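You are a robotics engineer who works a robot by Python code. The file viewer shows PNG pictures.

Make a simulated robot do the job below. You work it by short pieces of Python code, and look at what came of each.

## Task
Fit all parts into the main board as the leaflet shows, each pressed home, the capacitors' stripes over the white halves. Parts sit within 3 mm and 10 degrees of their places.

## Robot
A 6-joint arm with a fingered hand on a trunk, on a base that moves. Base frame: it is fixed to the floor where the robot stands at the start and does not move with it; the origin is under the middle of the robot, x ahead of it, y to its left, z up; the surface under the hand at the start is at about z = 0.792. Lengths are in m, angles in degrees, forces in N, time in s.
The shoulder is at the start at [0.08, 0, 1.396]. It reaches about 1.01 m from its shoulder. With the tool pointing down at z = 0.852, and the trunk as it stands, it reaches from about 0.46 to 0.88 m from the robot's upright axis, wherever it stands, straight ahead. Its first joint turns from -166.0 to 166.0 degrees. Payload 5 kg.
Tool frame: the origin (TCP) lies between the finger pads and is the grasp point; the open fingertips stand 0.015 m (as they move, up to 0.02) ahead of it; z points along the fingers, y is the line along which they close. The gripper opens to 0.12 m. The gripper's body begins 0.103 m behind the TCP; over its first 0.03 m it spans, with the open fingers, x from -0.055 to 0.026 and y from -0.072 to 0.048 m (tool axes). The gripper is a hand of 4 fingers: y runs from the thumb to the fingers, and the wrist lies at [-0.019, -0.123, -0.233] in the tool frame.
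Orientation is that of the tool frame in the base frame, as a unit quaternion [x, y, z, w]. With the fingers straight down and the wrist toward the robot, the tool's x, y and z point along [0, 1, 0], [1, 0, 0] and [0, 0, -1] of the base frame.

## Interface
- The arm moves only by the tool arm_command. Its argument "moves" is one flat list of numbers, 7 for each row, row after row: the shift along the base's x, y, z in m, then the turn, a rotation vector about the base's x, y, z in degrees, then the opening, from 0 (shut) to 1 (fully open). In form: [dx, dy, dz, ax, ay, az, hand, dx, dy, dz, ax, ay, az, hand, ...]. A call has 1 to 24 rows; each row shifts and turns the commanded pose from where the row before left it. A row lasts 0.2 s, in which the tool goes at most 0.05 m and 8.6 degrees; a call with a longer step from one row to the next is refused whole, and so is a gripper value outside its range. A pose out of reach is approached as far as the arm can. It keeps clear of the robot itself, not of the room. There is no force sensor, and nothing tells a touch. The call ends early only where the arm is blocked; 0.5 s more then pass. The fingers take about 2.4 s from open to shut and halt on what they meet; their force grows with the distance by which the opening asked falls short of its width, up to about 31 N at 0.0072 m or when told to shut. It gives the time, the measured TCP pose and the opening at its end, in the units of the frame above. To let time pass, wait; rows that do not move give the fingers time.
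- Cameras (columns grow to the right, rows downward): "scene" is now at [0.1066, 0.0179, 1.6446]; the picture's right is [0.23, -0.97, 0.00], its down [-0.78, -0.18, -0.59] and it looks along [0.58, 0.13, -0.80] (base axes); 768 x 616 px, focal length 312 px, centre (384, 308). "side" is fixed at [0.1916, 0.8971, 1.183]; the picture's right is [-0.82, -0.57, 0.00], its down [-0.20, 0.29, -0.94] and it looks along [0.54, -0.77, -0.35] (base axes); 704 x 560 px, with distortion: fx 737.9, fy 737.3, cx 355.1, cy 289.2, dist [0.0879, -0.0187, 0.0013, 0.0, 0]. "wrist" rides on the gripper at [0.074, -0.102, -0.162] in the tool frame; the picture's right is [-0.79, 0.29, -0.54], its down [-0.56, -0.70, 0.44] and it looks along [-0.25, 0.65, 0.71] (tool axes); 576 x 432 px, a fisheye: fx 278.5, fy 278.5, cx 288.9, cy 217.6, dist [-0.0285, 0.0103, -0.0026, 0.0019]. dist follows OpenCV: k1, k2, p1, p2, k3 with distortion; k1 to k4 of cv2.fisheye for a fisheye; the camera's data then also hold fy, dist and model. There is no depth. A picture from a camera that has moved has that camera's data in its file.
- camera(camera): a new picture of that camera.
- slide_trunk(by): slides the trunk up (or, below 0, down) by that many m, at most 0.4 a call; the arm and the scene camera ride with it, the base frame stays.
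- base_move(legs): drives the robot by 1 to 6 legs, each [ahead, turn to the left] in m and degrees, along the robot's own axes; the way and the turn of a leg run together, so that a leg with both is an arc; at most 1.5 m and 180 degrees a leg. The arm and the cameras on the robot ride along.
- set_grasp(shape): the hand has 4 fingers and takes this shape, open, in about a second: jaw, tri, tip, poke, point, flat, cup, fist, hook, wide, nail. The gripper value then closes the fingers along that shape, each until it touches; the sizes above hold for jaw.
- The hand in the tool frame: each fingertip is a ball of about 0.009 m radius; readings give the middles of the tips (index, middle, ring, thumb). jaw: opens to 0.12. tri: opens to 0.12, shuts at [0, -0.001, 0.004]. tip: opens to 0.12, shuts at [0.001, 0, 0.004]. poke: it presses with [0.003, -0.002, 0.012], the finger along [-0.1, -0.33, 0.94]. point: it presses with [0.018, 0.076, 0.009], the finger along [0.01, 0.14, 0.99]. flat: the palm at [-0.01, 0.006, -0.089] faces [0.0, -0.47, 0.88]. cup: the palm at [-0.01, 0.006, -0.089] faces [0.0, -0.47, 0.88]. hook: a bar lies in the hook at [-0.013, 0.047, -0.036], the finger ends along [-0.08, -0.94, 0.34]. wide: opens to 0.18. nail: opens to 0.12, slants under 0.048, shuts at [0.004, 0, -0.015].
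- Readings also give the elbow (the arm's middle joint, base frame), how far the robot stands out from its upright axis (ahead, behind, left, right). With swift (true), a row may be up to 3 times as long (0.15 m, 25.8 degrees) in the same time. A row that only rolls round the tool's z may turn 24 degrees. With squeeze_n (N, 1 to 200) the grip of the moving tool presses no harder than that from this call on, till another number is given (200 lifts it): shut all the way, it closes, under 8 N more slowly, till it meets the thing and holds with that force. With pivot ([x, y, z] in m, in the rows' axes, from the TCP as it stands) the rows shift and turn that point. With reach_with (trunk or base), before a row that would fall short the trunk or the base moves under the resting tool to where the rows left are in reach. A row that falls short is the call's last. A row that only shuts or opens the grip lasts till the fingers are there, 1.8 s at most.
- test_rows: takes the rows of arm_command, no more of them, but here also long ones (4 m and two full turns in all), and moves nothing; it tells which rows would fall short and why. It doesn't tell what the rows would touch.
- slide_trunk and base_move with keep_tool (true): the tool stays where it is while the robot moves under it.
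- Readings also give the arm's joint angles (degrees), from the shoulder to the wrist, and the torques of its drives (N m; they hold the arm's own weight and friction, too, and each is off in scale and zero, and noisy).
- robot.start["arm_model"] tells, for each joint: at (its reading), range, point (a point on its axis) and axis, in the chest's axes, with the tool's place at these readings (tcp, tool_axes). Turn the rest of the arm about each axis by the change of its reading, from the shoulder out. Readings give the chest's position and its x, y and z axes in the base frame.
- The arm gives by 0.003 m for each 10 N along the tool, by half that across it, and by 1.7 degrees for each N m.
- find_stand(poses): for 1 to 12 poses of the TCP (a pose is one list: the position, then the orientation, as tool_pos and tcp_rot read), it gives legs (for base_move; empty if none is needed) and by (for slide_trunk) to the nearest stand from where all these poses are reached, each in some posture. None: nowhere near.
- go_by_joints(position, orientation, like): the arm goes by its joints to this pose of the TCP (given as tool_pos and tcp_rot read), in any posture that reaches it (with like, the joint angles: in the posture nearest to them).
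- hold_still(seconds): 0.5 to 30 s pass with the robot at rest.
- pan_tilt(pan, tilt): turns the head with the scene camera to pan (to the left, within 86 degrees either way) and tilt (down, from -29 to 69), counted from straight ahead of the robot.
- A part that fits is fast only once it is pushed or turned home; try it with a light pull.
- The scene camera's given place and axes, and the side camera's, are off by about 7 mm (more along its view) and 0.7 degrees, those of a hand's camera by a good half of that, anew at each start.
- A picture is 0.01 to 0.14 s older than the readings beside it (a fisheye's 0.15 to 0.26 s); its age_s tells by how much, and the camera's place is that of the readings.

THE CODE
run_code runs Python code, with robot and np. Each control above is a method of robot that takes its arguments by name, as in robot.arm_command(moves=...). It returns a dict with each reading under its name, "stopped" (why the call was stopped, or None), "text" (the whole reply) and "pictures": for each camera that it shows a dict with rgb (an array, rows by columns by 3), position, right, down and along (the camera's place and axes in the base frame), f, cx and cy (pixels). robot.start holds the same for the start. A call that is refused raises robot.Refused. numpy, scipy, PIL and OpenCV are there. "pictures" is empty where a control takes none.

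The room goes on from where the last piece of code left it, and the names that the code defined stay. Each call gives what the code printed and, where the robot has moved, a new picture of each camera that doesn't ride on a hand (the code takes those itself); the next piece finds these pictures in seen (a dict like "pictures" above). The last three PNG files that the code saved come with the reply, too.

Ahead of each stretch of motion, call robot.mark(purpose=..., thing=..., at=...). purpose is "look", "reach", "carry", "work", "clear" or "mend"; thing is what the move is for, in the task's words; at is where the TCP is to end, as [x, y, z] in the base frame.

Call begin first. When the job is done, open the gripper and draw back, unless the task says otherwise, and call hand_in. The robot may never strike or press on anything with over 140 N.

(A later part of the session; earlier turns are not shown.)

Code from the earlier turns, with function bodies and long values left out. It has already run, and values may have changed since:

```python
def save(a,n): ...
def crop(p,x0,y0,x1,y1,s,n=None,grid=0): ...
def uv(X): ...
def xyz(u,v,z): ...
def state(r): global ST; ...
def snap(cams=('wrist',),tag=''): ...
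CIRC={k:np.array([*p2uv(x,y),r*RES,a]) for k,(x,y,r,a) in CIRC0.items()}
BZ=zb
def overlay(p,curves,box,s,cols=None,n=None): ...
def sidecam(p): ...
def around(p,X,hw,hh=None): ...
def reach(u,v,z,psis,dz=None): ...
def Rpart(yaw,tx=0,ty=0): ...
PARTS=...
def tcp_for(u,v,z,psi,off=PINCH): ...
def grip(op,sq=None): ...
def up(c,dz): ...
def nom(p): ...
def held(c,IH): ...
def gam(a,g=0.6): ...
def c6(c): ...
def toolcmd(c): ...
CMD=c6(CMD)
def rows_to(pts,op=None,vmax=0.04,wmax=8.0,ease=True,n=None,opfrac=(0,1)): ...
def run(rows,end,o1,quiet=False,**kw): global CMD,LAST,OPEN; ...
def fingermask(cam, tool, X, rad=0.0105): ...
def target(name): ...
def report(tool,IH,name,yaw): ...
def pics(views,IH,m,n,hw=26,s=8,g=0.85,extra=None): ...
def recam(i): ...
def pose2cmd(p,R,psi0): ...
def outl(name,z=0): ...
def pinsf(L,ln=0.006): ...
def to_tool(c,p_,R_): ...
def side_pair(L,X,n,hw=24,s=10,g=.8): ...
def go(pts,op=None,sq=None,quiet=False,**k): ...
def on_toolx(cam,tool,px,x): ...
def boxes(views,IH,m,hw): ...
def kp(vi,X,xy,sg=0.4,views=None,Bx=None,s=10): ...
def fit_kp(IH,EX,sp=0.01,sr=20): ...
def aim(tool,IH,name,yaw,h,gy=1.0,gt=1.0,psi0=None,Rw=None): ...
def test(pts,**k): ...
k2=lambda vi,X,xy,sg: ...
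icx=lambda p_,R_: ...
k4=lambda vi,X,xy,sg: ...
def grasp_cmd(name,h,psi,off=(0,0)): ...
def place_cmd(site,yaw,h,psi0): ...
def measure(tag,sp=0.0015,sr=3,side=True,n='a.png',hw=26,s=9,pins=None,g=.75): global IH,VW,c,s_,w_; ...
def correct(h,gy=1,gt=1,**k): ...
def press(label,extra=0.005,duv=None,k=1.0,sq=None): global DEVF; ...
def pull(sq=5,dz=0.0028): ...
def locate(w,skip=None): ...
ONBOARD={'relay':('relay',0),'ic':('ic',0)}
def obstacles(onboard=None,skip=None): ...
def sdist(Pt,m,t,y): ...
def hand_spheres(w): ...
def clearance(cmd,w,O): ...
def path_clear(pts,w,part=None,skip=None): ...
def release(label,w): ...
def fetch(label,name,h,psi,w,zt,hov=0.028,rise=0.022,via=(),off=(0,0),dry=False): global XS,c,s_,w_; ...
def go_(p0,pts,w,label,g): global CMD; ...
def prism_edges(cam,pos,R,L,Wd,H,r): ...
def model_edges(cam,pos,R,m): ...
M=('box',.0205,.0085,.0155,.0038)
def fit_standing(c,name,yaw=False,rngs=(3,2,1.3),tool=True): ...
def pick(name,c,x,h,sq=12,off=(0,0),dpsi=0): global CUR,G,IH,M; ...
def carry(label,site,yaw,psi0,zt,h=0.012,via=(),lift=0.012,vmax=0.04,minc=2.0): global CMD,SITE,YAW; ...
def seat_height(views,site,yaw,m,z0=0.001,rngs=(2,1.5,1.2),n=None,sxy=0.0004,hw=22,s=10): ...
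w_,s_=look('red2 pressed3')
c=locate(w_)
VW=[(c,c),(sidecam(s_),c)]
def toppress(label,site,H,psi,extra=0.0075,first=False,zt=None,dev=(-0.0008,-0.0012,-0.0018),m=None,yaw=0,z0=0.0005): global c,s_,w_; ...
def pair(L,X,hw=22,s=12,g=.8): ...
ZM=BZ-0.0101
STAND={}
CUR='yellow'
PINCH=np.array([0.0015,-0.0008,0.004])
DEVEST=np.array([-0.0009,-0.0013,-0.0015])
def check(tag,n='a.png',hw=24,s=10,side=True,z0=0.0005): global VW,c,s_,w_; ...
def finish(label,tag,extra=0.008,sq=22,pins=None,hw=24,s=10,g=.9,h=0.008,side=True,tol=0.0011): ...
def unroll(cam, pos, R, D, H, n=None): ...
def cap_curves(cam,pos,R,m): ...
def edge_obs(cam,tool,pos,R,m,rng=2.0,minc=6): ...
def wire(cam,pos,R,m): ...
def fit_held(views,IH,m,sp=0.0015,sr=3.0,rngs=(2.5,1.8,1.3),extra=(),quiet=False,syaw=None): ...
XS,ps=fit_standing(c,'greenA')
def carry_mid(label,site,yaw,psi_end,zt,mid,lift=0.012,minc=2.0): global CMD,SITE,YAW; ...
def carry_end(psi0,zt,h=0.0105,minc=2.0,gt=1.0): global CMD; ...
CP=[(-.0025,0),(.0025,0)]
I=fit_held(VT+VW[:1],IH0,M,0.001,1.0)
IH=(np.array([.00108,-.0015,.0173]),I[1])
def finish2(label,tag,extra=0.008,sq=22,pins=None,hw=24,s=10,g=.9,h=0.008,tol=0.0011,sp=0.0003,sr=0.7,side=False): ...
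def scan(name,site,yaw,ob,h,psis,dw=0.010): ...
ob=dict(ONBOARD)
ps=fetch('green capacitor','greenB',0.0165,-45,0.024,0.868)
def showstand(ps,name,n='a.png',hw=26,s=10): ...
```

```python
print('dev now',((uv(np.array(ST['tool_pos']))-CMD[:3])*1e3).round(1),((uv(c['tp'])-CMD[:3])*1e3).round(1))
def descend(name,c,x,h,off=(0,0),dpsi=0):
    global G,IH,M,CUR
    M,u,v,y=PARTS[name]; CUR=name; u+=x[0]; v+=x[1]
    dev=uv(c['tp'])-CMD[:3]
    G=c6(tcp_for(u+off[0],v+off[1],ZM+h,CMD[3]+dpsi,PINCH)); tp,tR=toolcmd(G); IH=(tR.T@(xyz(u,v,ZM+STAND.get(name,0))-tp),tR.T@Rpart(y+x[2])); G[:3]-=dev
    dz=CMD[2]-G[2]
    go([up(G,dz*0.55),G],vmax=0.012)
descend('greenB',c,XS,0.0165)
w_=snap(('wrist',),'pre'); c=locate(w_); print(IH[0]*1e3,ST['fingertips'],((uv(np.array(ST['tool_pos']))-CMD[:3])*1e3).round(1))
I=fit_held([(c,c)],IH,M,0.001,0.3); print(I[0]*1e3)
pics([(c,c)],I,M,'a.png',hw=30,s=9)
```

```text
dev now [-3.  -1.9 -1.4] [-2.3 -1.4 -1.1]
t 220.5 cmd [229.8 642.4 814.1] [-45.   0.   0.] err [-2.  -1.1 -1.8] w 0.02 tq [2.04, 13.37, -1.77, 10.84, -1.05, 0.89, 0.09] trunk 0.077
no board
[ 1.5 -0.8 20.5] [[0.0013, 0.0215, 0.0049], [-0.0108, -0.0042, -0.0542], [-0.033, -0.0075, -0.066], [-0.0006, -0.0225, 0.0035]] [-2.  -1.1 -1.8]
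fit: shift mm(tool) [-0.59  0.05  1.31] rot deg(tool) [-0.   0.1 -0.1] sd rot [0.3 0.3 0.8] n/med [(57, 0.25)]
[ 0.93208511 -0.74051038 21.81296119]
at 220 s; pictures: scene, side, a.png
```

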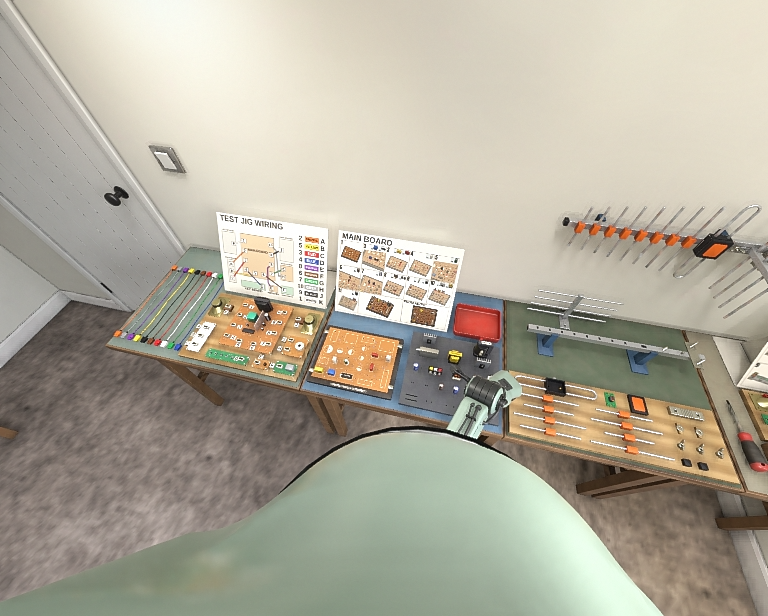

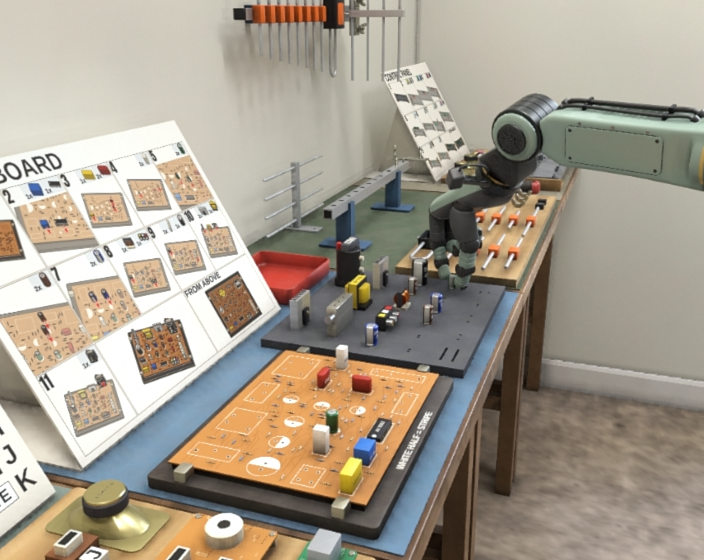

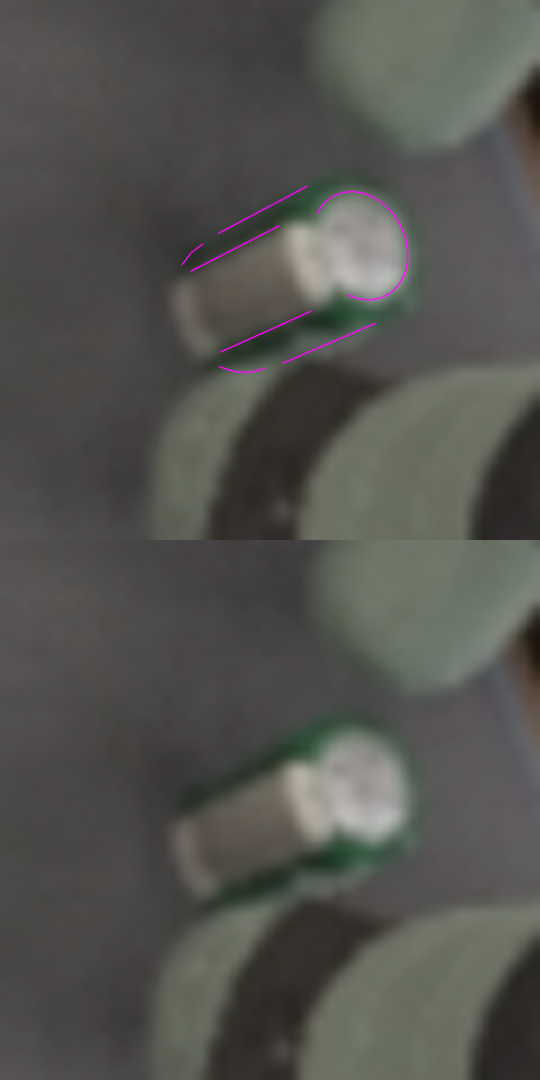

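```python
grip(0,10); print(ST['fingertips'])
IH=(np.array([.001,-.0015,.019]),IH[1])
carry('green capacitor','green2',270,45,0.858,h=0.0115)
measure('green2 hover',pins=CP,hw=22,s=12)
p_,R_=held(c,IH); print(IH[0]*1e3)
save(np.vstack([unroll(cm,p_,R_,M[1],M[2]) for cm,t in VW]),'b.png')
```

```text
t 221.8 cmd [229.8 642.4 814.1] [-45.   0.   0.] err [-2.1 -1.1 -1.6] w 0.0075 tq [2.29, 13.37, -1.77, 11.12, -0.97, 0.79, 0.03] trunk 0.077
[[0.0027, 0.0117, 0.0047], [-0.0114, -0.0039, -0.0617], [-0.0325, -0.0083, -0.0718], [-0.0002, -0.0132, 0.0031]]
clear (np.float64(13.1), 'big') seated (np.float64(0.012336156706482077), 'greenA')
t 225.6 cmd [-185.6  649.6  834.7] [45.1  0.   0. ] err [-2.4 -1.4 -0.6] w 0.0063 tq [2.6, 13.86, -1.9, 11.03, 0.29, 0.69, 0.01] trunk 0.077
loc n 20 dev [-2.3  -0.28 -1.12] [ 0.2  -0.    0.06] med 0.16
w 0.0063 [[0.0027, 0.0117, 0.0047], [0.0, -0.0145, 0.0042]]
fit: shift mm(tool) [0.68 0.57 0.05] rot deg(tool) [ 2.2  1.  -1. ] sd rot [1.2 0.9 1.5] n/med [(31, 0.16), (30, 0.2)]
green2 foot off mm (u,v,z) [-2.07  0.45 11.84] yaw off 1.0 lean of axis to u,v deg [-0.8  2. ]
[ 1.92622638 -1.47042753 19.03311054]
at 226 s; pictures: scene, side, a.png, b.png
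```

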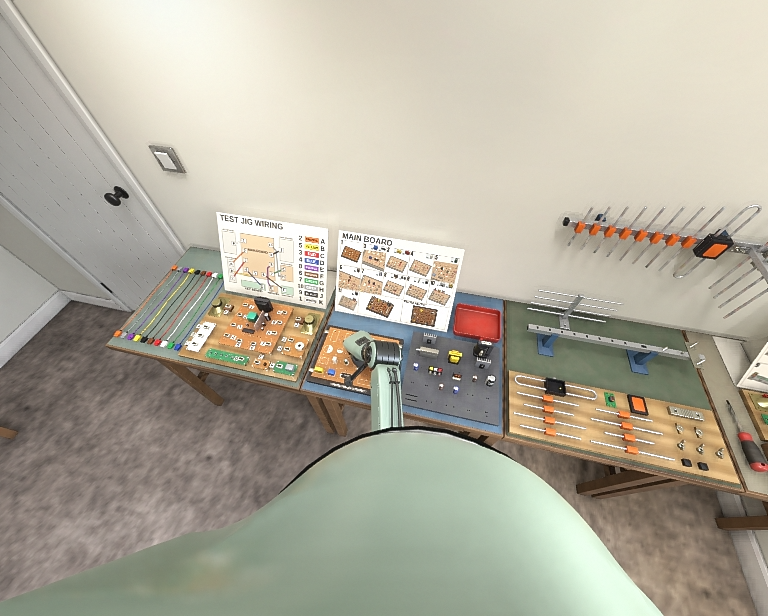

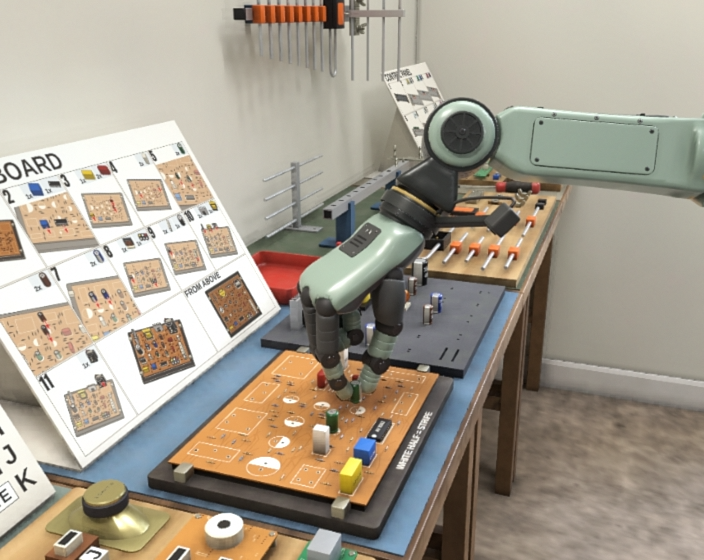

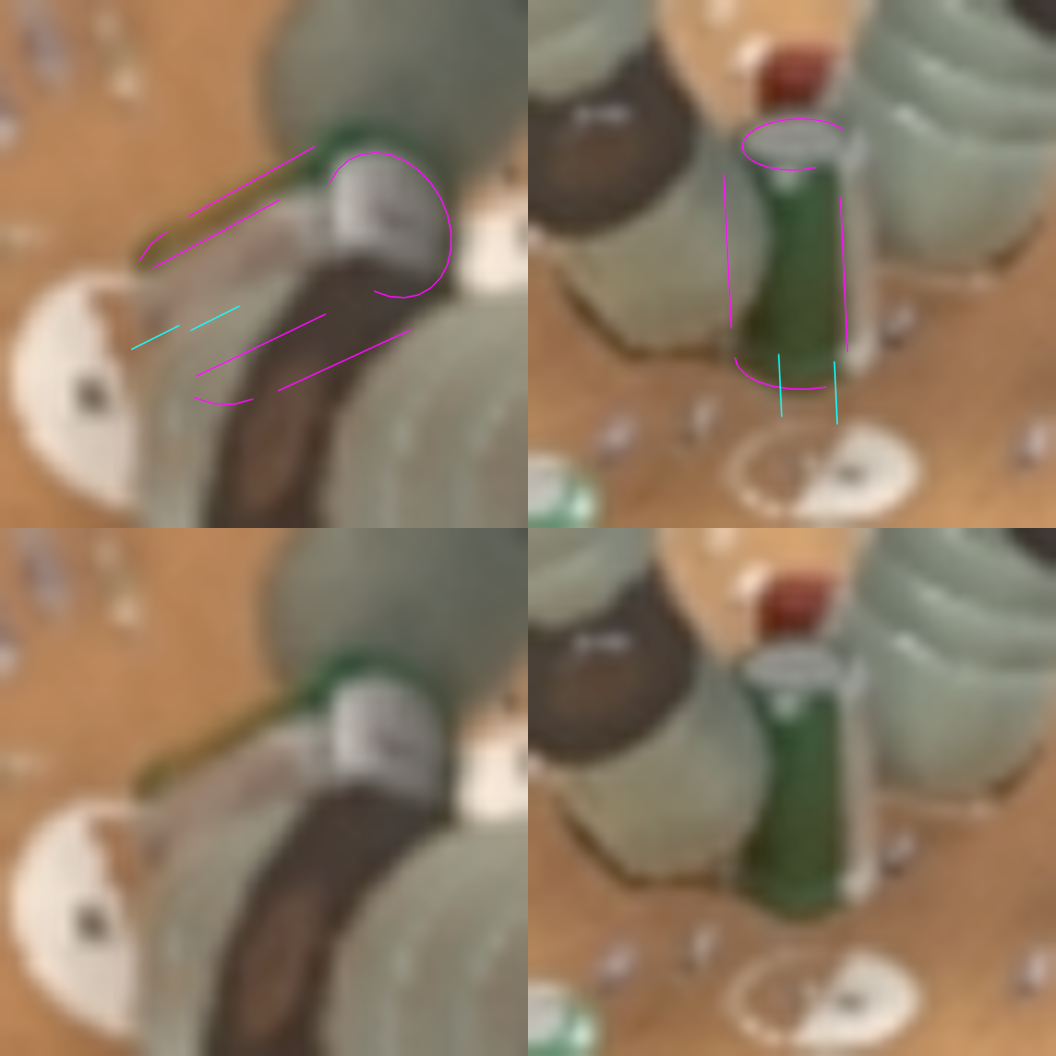

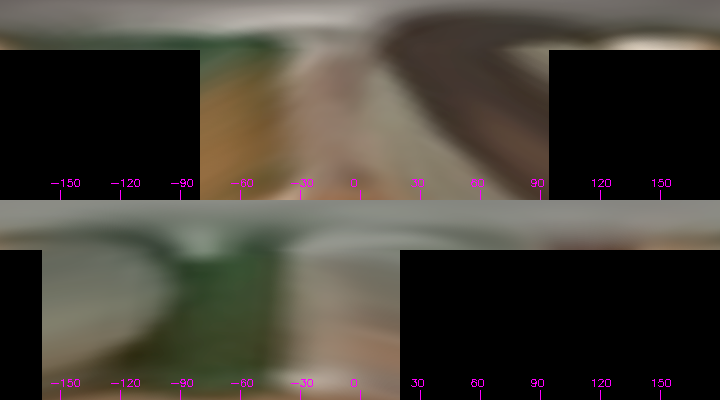

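```python
finish('green capacitor','green2',pins=CP,hw=20,s=13)
```

```text
t 226.7 cmd [-183.2  648.4  830.9] [44.1  2.   0.8] err [-2.1 -1.3 -2.6] w 0.0063 tq [1.92, 14.08, -1.84, 11.37, 0.11, 0.82, -0.01] trunk 0.077
loc n 20 dev [-1.85 -0.75 -1.11] [-0.08 -0.07  0.28] med 0.11
w 0.0063 [[0.0027, 0.0117, 0.0047], [0.0, -0.0145, 0.0042]]
fit: shift mm(tool) [ 0.28 -0.34 -0.38] rot deg(tool) [-0.2 -0.1 -0.6] sd rot [0.8 0.7 1.4] n/med [(35, 0.15), (32, 0.15)]
green2 foot off mm (u,v,z) [ 0.51 -0.96  8.38] yaw off 0.8 lean of axis to u,v deg [-0.   0.1]
t 228.8 cmd [-183.6  649.1  814.5] [44.1  2.   0.8] err [-1.4 -1.   6. ] w 0.0067 tq [2.09, 8.98, -1.89, 5.02, -0.62, 0.08, -0.21] trunk 0.077
loc n 19 dev [-1.6   0.19  5.89] [0.23 0.14 0.06] med 0.18
w 0.0067 load N ~ 23.4 tool over board 17.7 foot if unmoved [ 0.3  0.7 -1. ]
green2 seat mm [-0.08  0.13  0.7 ] [35, 37]
t 230.8 cmd [-183.6  649.1  824.9] [44.1  2.   0.8] err [-1.9 -1.4 -2.5] w 0.0043 tq [1.96, 15.53, -1.86, 11.59, 0.7, 1.01, 0.06] trunk 0.077
loc n 18 dev [-2.45 -0.24 -2.56] [ 0.03 -0.04  0.12] med 0.13
w 0.0057 load N ~ -4.8 tool over board 19.7 foot if unmoved [-0.5  0.2  1. ]
green2 seat mm [-0.08 -0.01  0.7 ] [33, 37]
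at 231 s; pictures: scene, side, a.png, b.png, c.png
```

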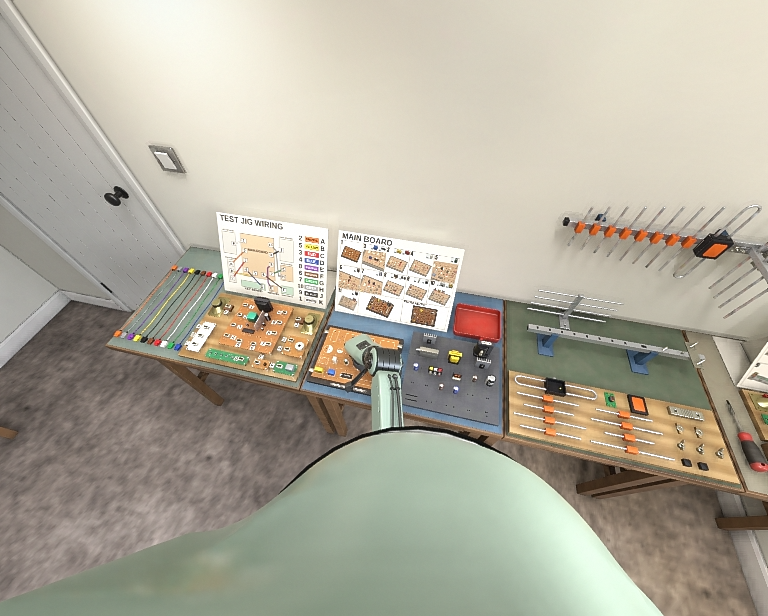

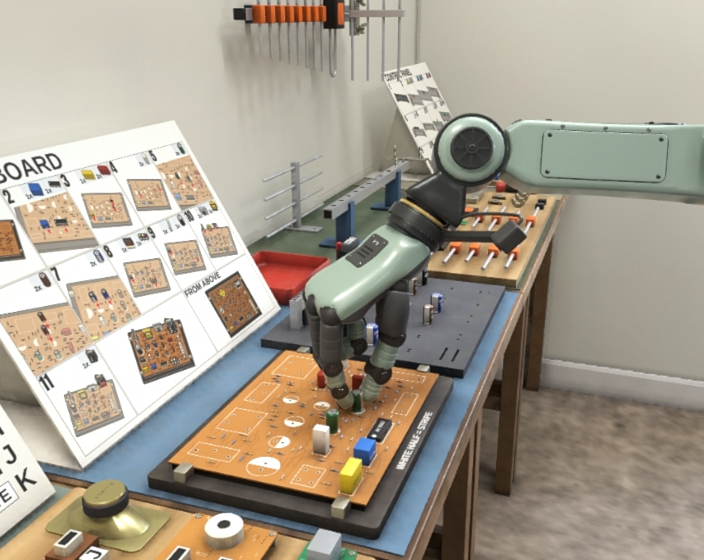

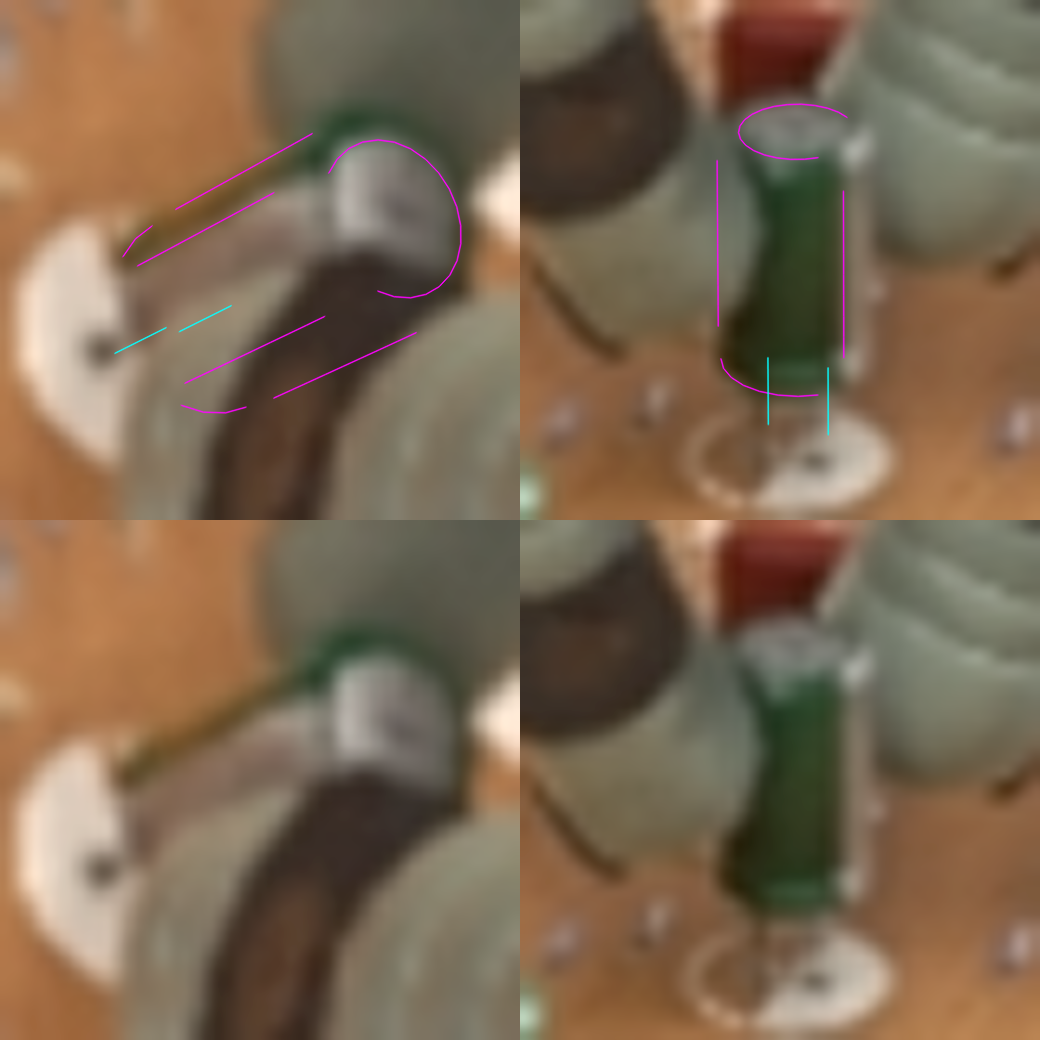

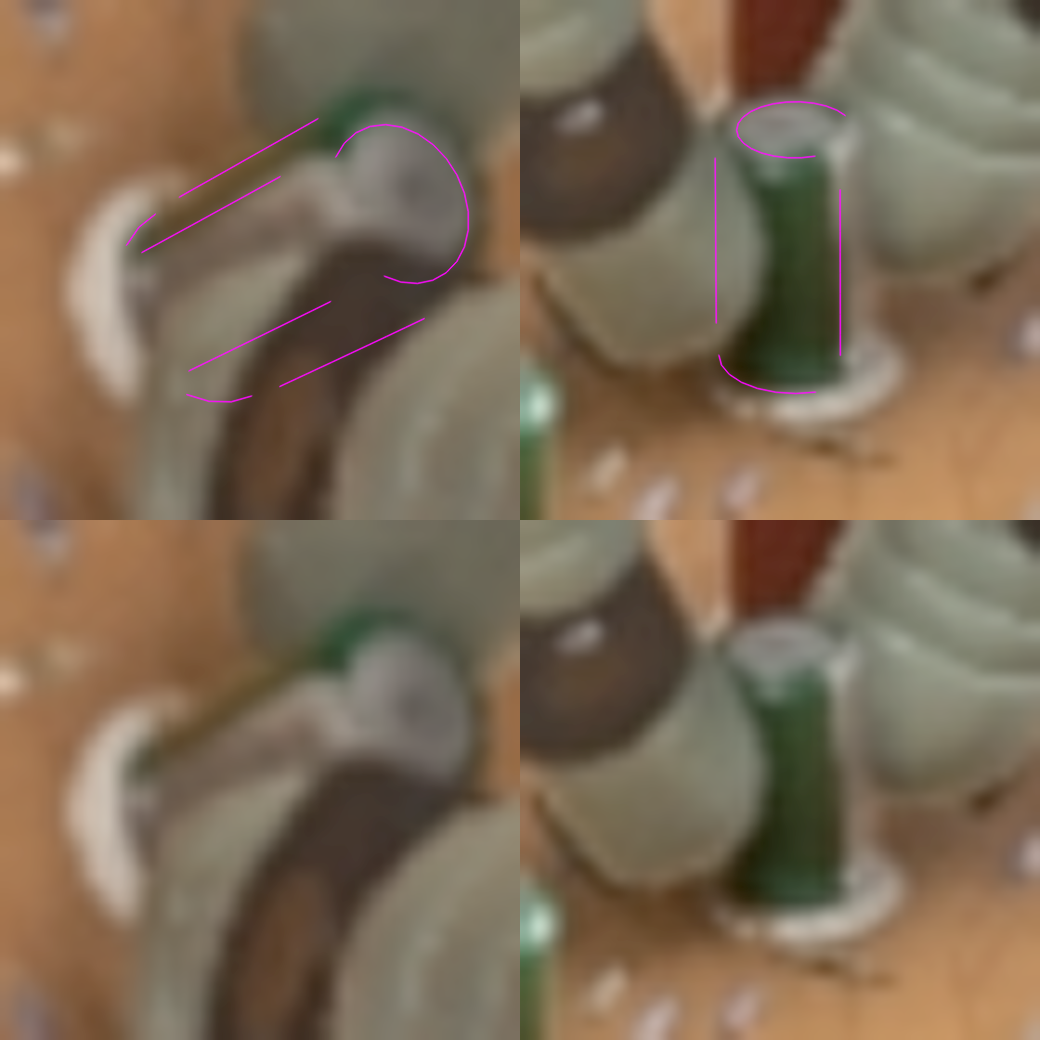

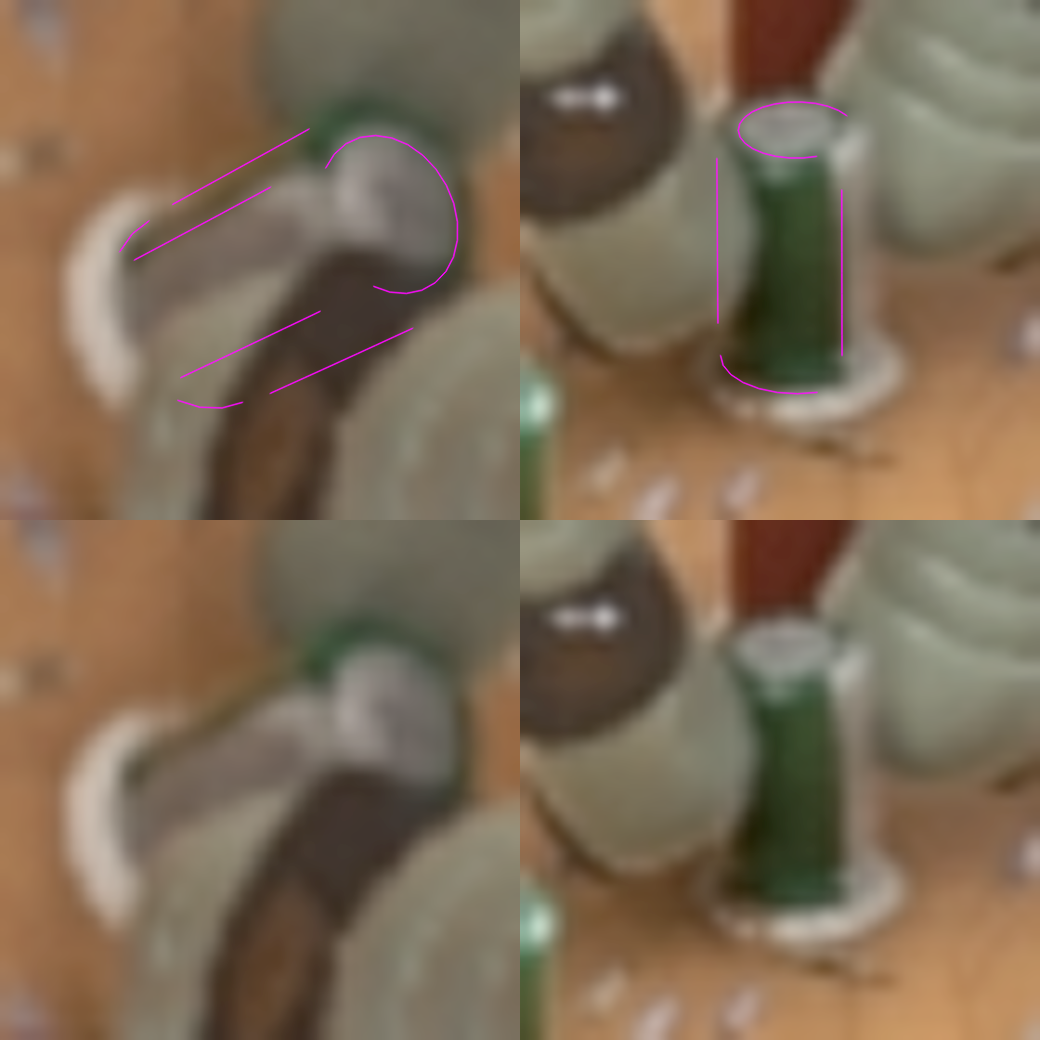

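```python
ob=dict(ONBOARD); ob['greenB']=('green2',270)
print({k:PARTS[k] for k in('brownA','brownB','blueA','blueB','big')}); print(CIRC)
scan('brownA','brown2',0,ob,0.0205,range(-75,-19,15)); print()
scan('brownB','brown2',0,ob,0.0205,range(-75,-19,15)); print()
ob2=dict(ob); ob2['brownA']=('brown2',0)
scan('brownB','brown1',180,ob2,0.0205,range(-75,46,15)); print()
ob2=dict(ob); ob2['brownB']=('brown2',0)
scan('brownA','brown1',180,ob2,0.0205,range(-75,46,15)); print()
```

```text
{'brownA': [('cyl', 0.013, 0.025), np.float64(0.0805010208523841), np.float64(0.6425983868025674), 180], 'brownB': [('cyl', 0.013, 0.025), np.float64(0.1817010208523841), np.float64(0.6933983868025675), 180], 'blueA': [('cyl', 0.016, 0.025), np.float64(-0.007498979147615891), np.float64(0.6921983868025674), 180], 'blueB': [('cyl', 0.016, 0.025), np.float64(0.1254010208523841), np.float64(0.6429983868025675), 180], 'big': [('cyl', 0.025, 0.038), np.float64(0.2292010208523841), np.float64(0.6950983868025674), 180]}
{'big': array([-0.30807962,  0.69214735,  0.01525   ,  0.        ]), 'blue1': array([-2.6702933e-01,  6.9627166e-01,  1.0250000e-02,  9.0000000e+01]), 'blue2': array([-2.27962060e-01,  6.98076984e-01,  1.02500000e-02,  1.80000000e+02]), 'brown1': array([-1.88045147e-01,  7.20113421e-01,  8.75000000e-03,  1.80000000e+02]), 'brown2': array([-0.19056884,  0.68414767,  0.00875   ,  0.        ]), 'green1': array([-0.23240625,  0.65613058,  0.0085    ,  0.        ]), 'green2': array([-1.86203466e-01,  6.46439551e-01,  8.50000000e-03,  9.00000000e+01])}
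brownA brown2 -75 105 pick 2.2 blueB place 7.4 redA reach 0.0 0.0
brownA brown2 -60 120 pick 8.3 blueB place 8.6 greenA reach 0.0 0.0
brownA brown2 -45 135 pick 11.7 choke place 10.1 greenA reach 0.0 0.0
brownA brown2 -30 150 pick 12.8 av place 7.7 greenB reach 0.0 0.0

brownB brown2 -75 105 pick -4.7 big place 7.4 redA reach 0.0 0.0
brownB brown2 -60 120 pick 2.8 big place 8.6 greenA reach 0.0 0.0
brownB brown2 -45 135 pick 8.5 hsB place 10.1 greenA reach 0.0 0.0
brownB brown2 -30 150 pick 3.6 hsB place 7.7 greenB reach 0.0 0.0

brownB brown1 -75 -75 pick -4.7 big place 15.6 redA reach 0.0 0.0
brownB brown1 -60 -60 pick 2.8 big place 12.6 brownA reach 0.0 0.0
brownB brown1 -45 -45 pick 8.5 hsB place 6.7 brownA reach 0.0 0.0
brownB brown1 -30 -30 pick 3.6 hsB place 1.2 brownA reach 0.0 0.0
brownB brown1 -15 -15 pick 1.0 hsB place -2.4 brownA reach 0.0 0.0
brownB brown1 0 0 pick 0.4 hsB place -2.4 brownA reach 0.0 0.0
brownB brown1 15 15 pick 6.0 hsB place 1.3 brownA reach 0.0 0.0
brownB brown1 30 30 pick 11.8 hsB place 6.7 brownA reach 0.0 0.0
brownB brown1 45 45 pick 10.3 big place 8.4 redA reach 0.0 0.0

brownA brown1 -75 -75 pick 2.2 blueB place 15.6 redA reach 0.0 0.0
brownA brown1 -60 -60 pick 8.3 blueB place 12.6 brownB reach 0.0 0.0
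brownA brown1 -45 -45 pick 11.7 choke place 6.7 brownB reach 0.0 0.0
brownA brown1 -30 -30 pick 12.8 av place 1.2 brownB reach 0.0 0.0
brownA brown1 -15 -15 pick 6.5 av place -2.4 brownB reach 0.0 0.0
brownA brown1 0 0 pick 2.9 av place -2.4 brownB reach 0.0 0.0
brownA brown1 15 15 pick 3.6 av place 1.3 brownB reach 0.0 0.0
brownA brown1 30 30 pick 6.3 av place 6.7 brownB reach 0.0 0.0
brownA brown1 45 45 pick 10.5 av place 8.4 redA reach 0.0 0.0
at 231 s; pictures: none, as the robot has not moved
```

```python
release('green capacitor',0.018)
ps=fetch('brown capacitor','brownA',0.0205,-45,0.025,0.866)
showstand(ps,'brownA')
print('dev now',((uv(np.array(ST['tool_pos']))-CMD[:3])*1e3).round(1),((uv(c['tp'])-CMD[:3])*1e3).round(1))
```

```text
clear (np.float64(12.9), 'redB') at grasp (np.float64(0.01113351936478848), 'choke')
t 236.3 cmd [ 83.  643.4 846.6] [-45.   0.   0.] err [-1.6 -1.  -2.2] w 0.0239 tq [2.03, 10.91, -1.87, 10.83, -1.52, 0.46, 0.1] trunk 0.077
loc n 5 dev [-2.29  0.26 -0.93] [0.09 0.03 0.23] med 0.2
brownA stands off by mm [0.31 0.36] n 53
w 0.0239
dev now [-1.8 -1.1 -2.3] [-2.3  0.3 -0.9]
at 237 s; pictures: scene, side, a.png
```

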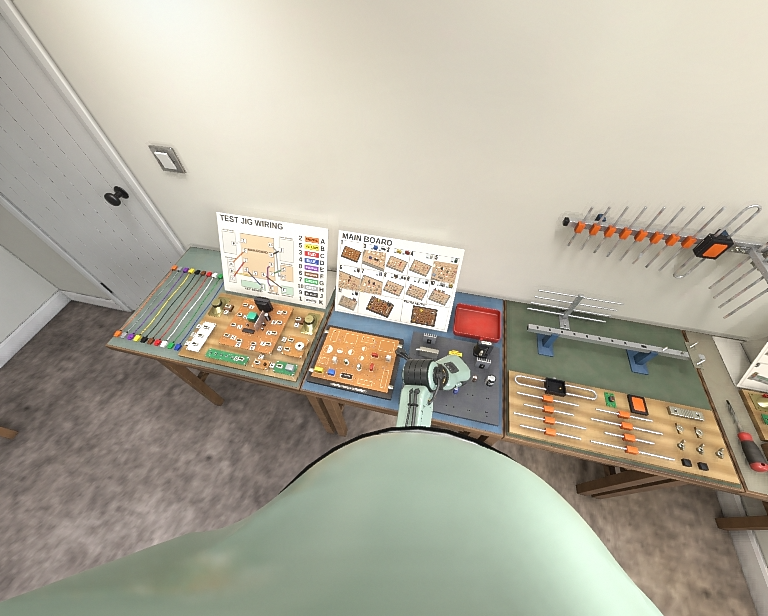

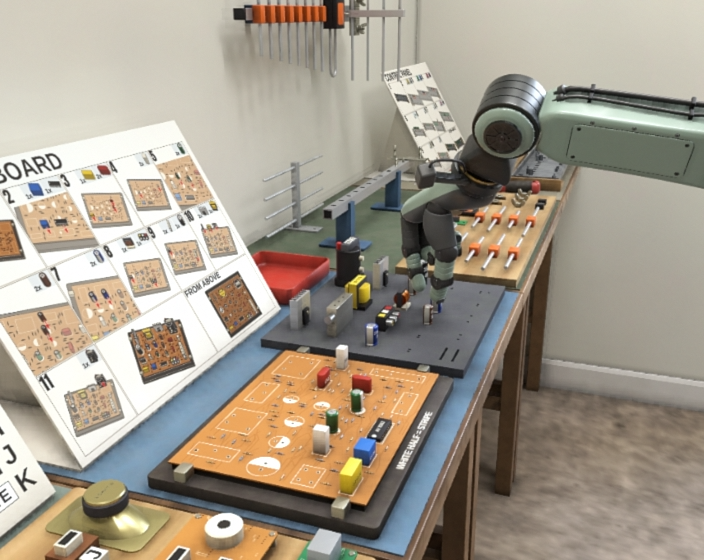

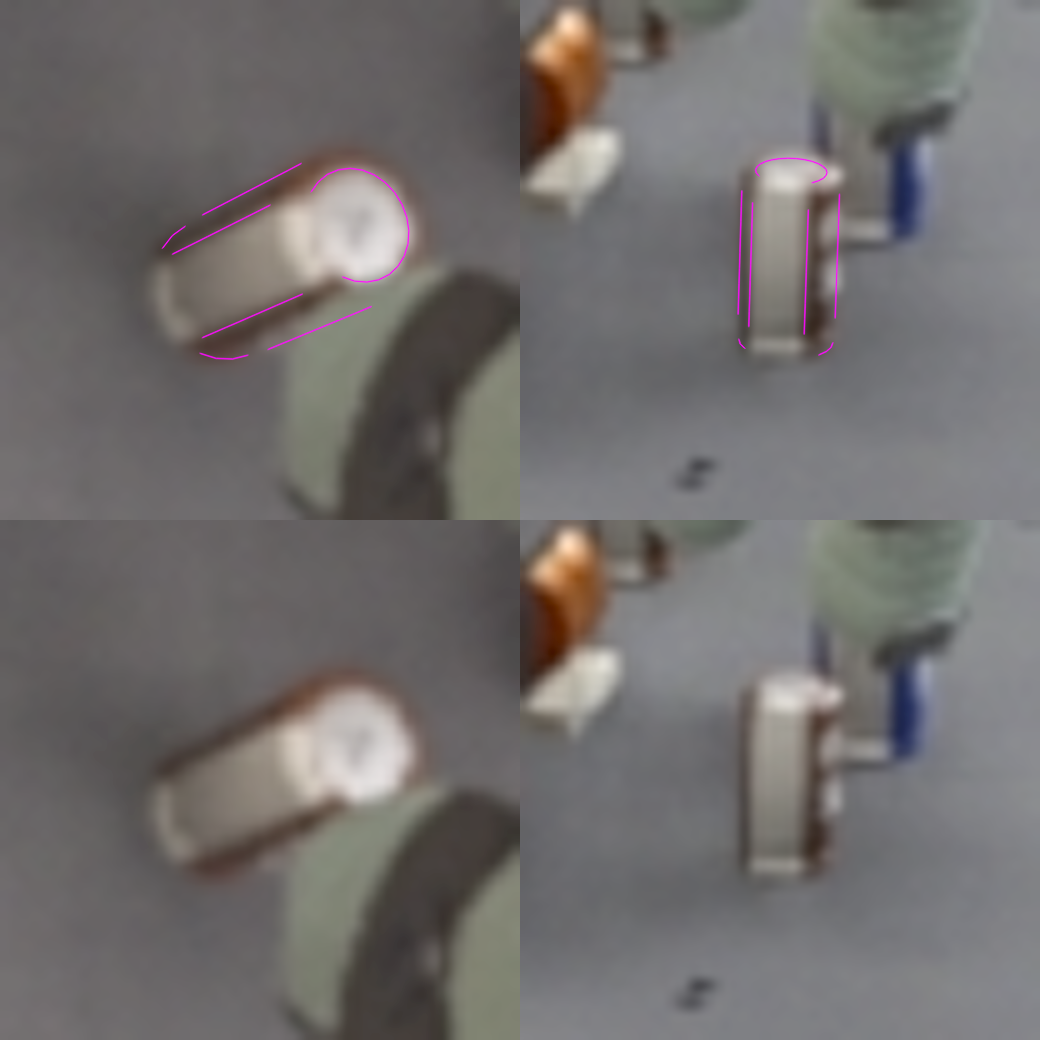

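```python
descend('brownA',c,XS,0.0205,off=(-0.0002,-0.0002)); grip(0,10); print(ST['fingertips'])
IH=(np.array([.0014,-.0015,.0232]),IH[1])
carry_mid('brown capacitor','brown2',0,135,0.864,(-0.075,0.666,0.864,25))
measure('brown2 transit',pins=CP,hw=24,s=11); VT=VW; print(IH[0]*1e3)
p_,R_=held(c,IH); save(np.vstack([unroll(cm,p_,R_,M[1],M[2]) for cm,t in VW]),'b.png')
```

```text
t 237.9 cmd [ 84.5 642.  818. ] [-45.   0.   0.] err [-2.  -1.4 -2. ] w 0.0239 tq [2.12, 11.64, -1.76, 10.76, -1.55, 0.58, 0.05] trunk 0.077
t 239.4 cmd [ 84.5 642.  818. ] [-45.   0.   0.] err [-2.  -1.2 -1.7] w 0.0095 tq [2.16, 11.57, -1.84, 10.94, -1.43, 0.48, 0.05] trunk 0.077
[[0.0014, 0.0118, 0.0047], [-0.0112, -0.0042, -0.0632], [-0.0334, -0.0084, -0.0722], [-0.0005, -0.0149, 0.0026]]
clear (np.float64(15.1), 'blueB')
t 242.4 cmd [-75. 666. 864.] [25.  0.  0.] err [-1.2  0.2 -1.7] w 0.0095 tq [2.59, 13.19, -1.94, 10.87, 0.08, 0.7, 0.04] trunk 0.077
loc n 30 dev [-1.32 -0.11 -1.32] [-0.09 -0.01  0.23] med 0.11
w 0.0095 [[0.0014, 0.0118, 0.0047], [0.0002, -0.0138, 0.0032]]
fit: shift mm(tool) [0.54 0.46 0.32] rot deg(tool) [ 1.5 -0.9 -2.2] sd rot [0.8 0.8 1.5] n/med [(31, 0.18), (38, 0.3)]
brown2 foot off mm (u,v,z) [113.4  -20.39  36.51] yaw off -107.7 lean of axis to u,v deg [-1.4  1. ]
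[ 1.66444429 -1.49188468 23.51445257]
at 243 s; pictures: scene, side, a.png, b.png
```

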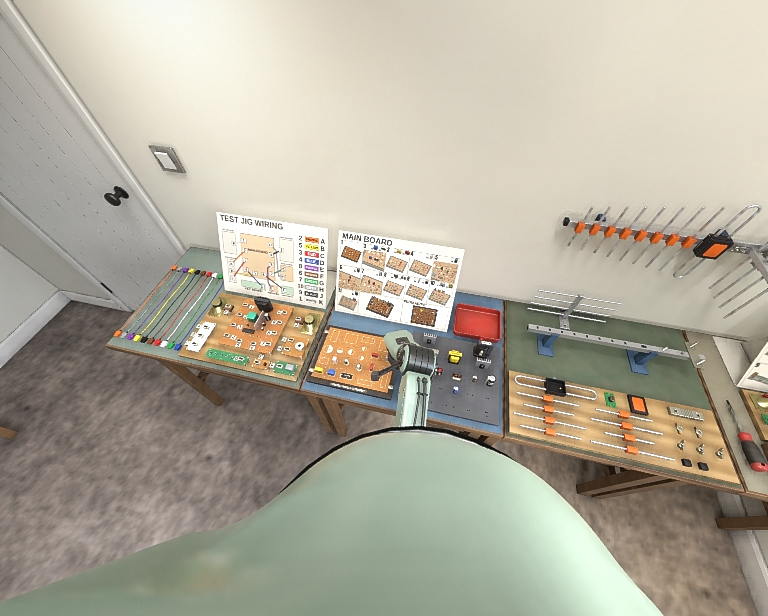

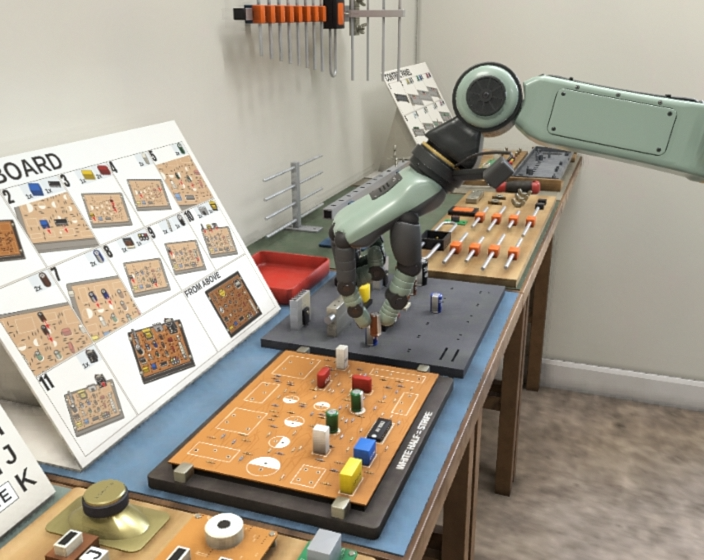

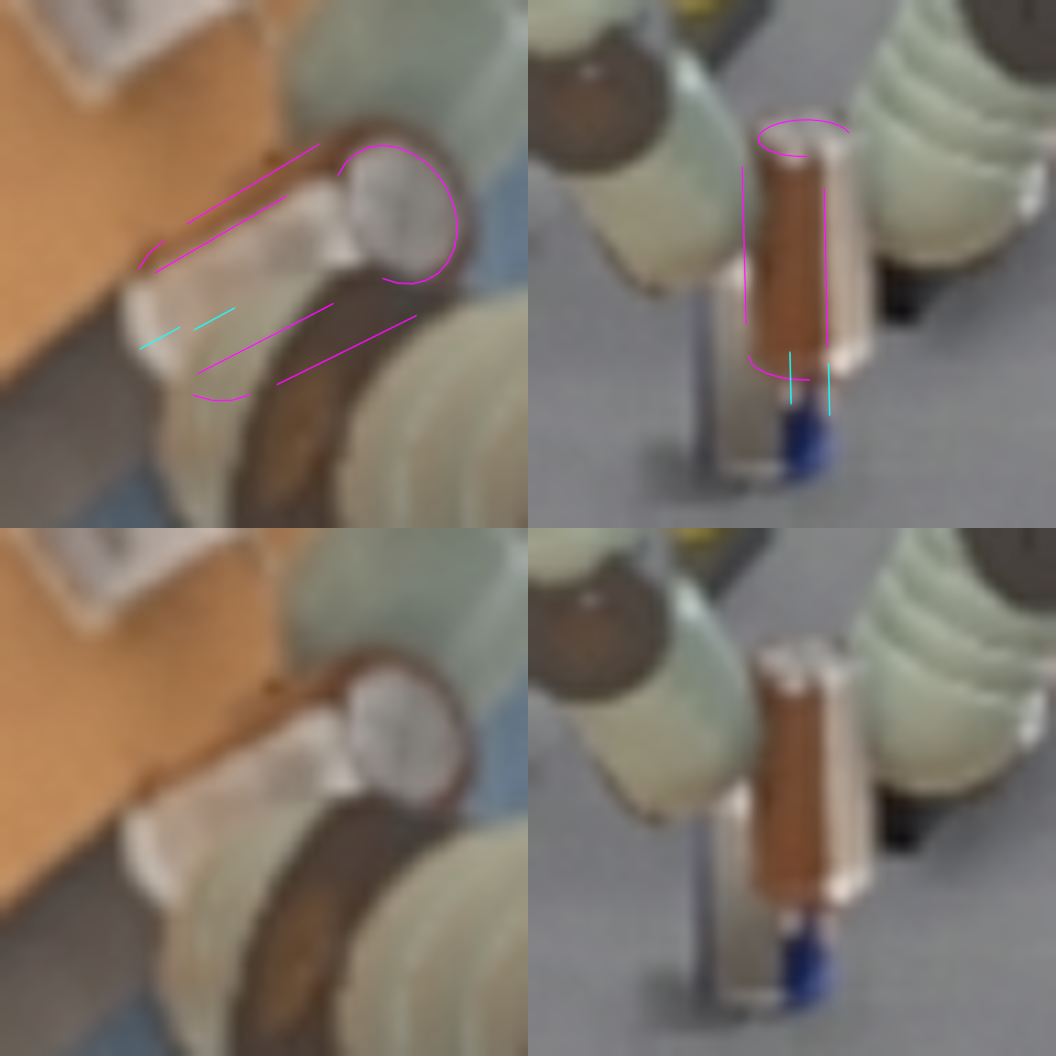

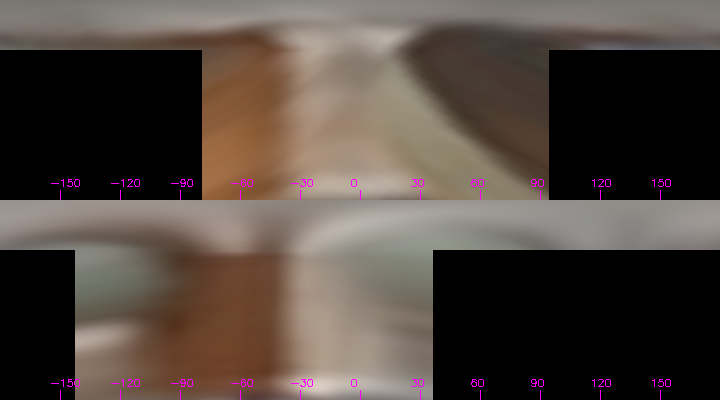

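```python
carry_end(psi0=135,zt=0.864)
IH0=IH
measure('brown2 hover',sp=0.0005,sr=0.7,side=False,pins=CP,hw=24,s=11)
IH=fit_held(VT+VW[:1],IH0,M,0.001,1.0); print(IH[0]*1e3); report(c,IH,SITE,YAW)
pics(VW,IH,M,'a.png',hw=24,s=11,extra=pinsf(CP))
```

```text
clear (np.float64(16.4), 'redB/part') seated (np.float64(0.010157433157960156), 'redA') [ -0.191   0.685   0.838 132.686  -1.578   0.491]
t 246.6 cmd [-191.3  685.2  838. ] [132.7  -1.6   0.5] err [-2.9 -1.5 -2.5] w 0.0095 tq [2.46, 26.09, -1.93, 8.66, 0.65, -1.29, 0.08] trunk 0.077
loc n 20 dev [-2.27 -0.18 -1.9 ] [ 0.05 -0.14 -0.  ] med 0.14
w 0.0095 [[0.0014, 0.0118, 0.0047], [0.0002, -0.0138, 0.0032]]
fit: shift mm(tool) [ 0.1  -0.09  0.14] rot deg(tool) [-0.2  0.4 -0.5] sd rot [0.6 0.5 1.4] n/med [(35, 0.15)]
brown2 foot off mm (u,v,z) [-0.72 -0.16  9.78] yaw off 0.3 lean of axis to u,v deg [-0.3  0.3]
fit: shift mm(tool) [ 0.04 -0.    0.09] rot deg(tool) [-0.1  0.3 -0.4] sd rot [0.6 0.5 1.1] n/med [(32, 0.21), (39, 0.36), (35, 0.13)]
[ 1.78858789 -1.44930113 23.60543965]
brown2 foot off mm (u,v,z) [-0.85 -0.15  9.84] yaw off 0.2 lean of axis to u,v deg [-0.2  0.2]
at 247 s; pictures: scene, side, a.png
```

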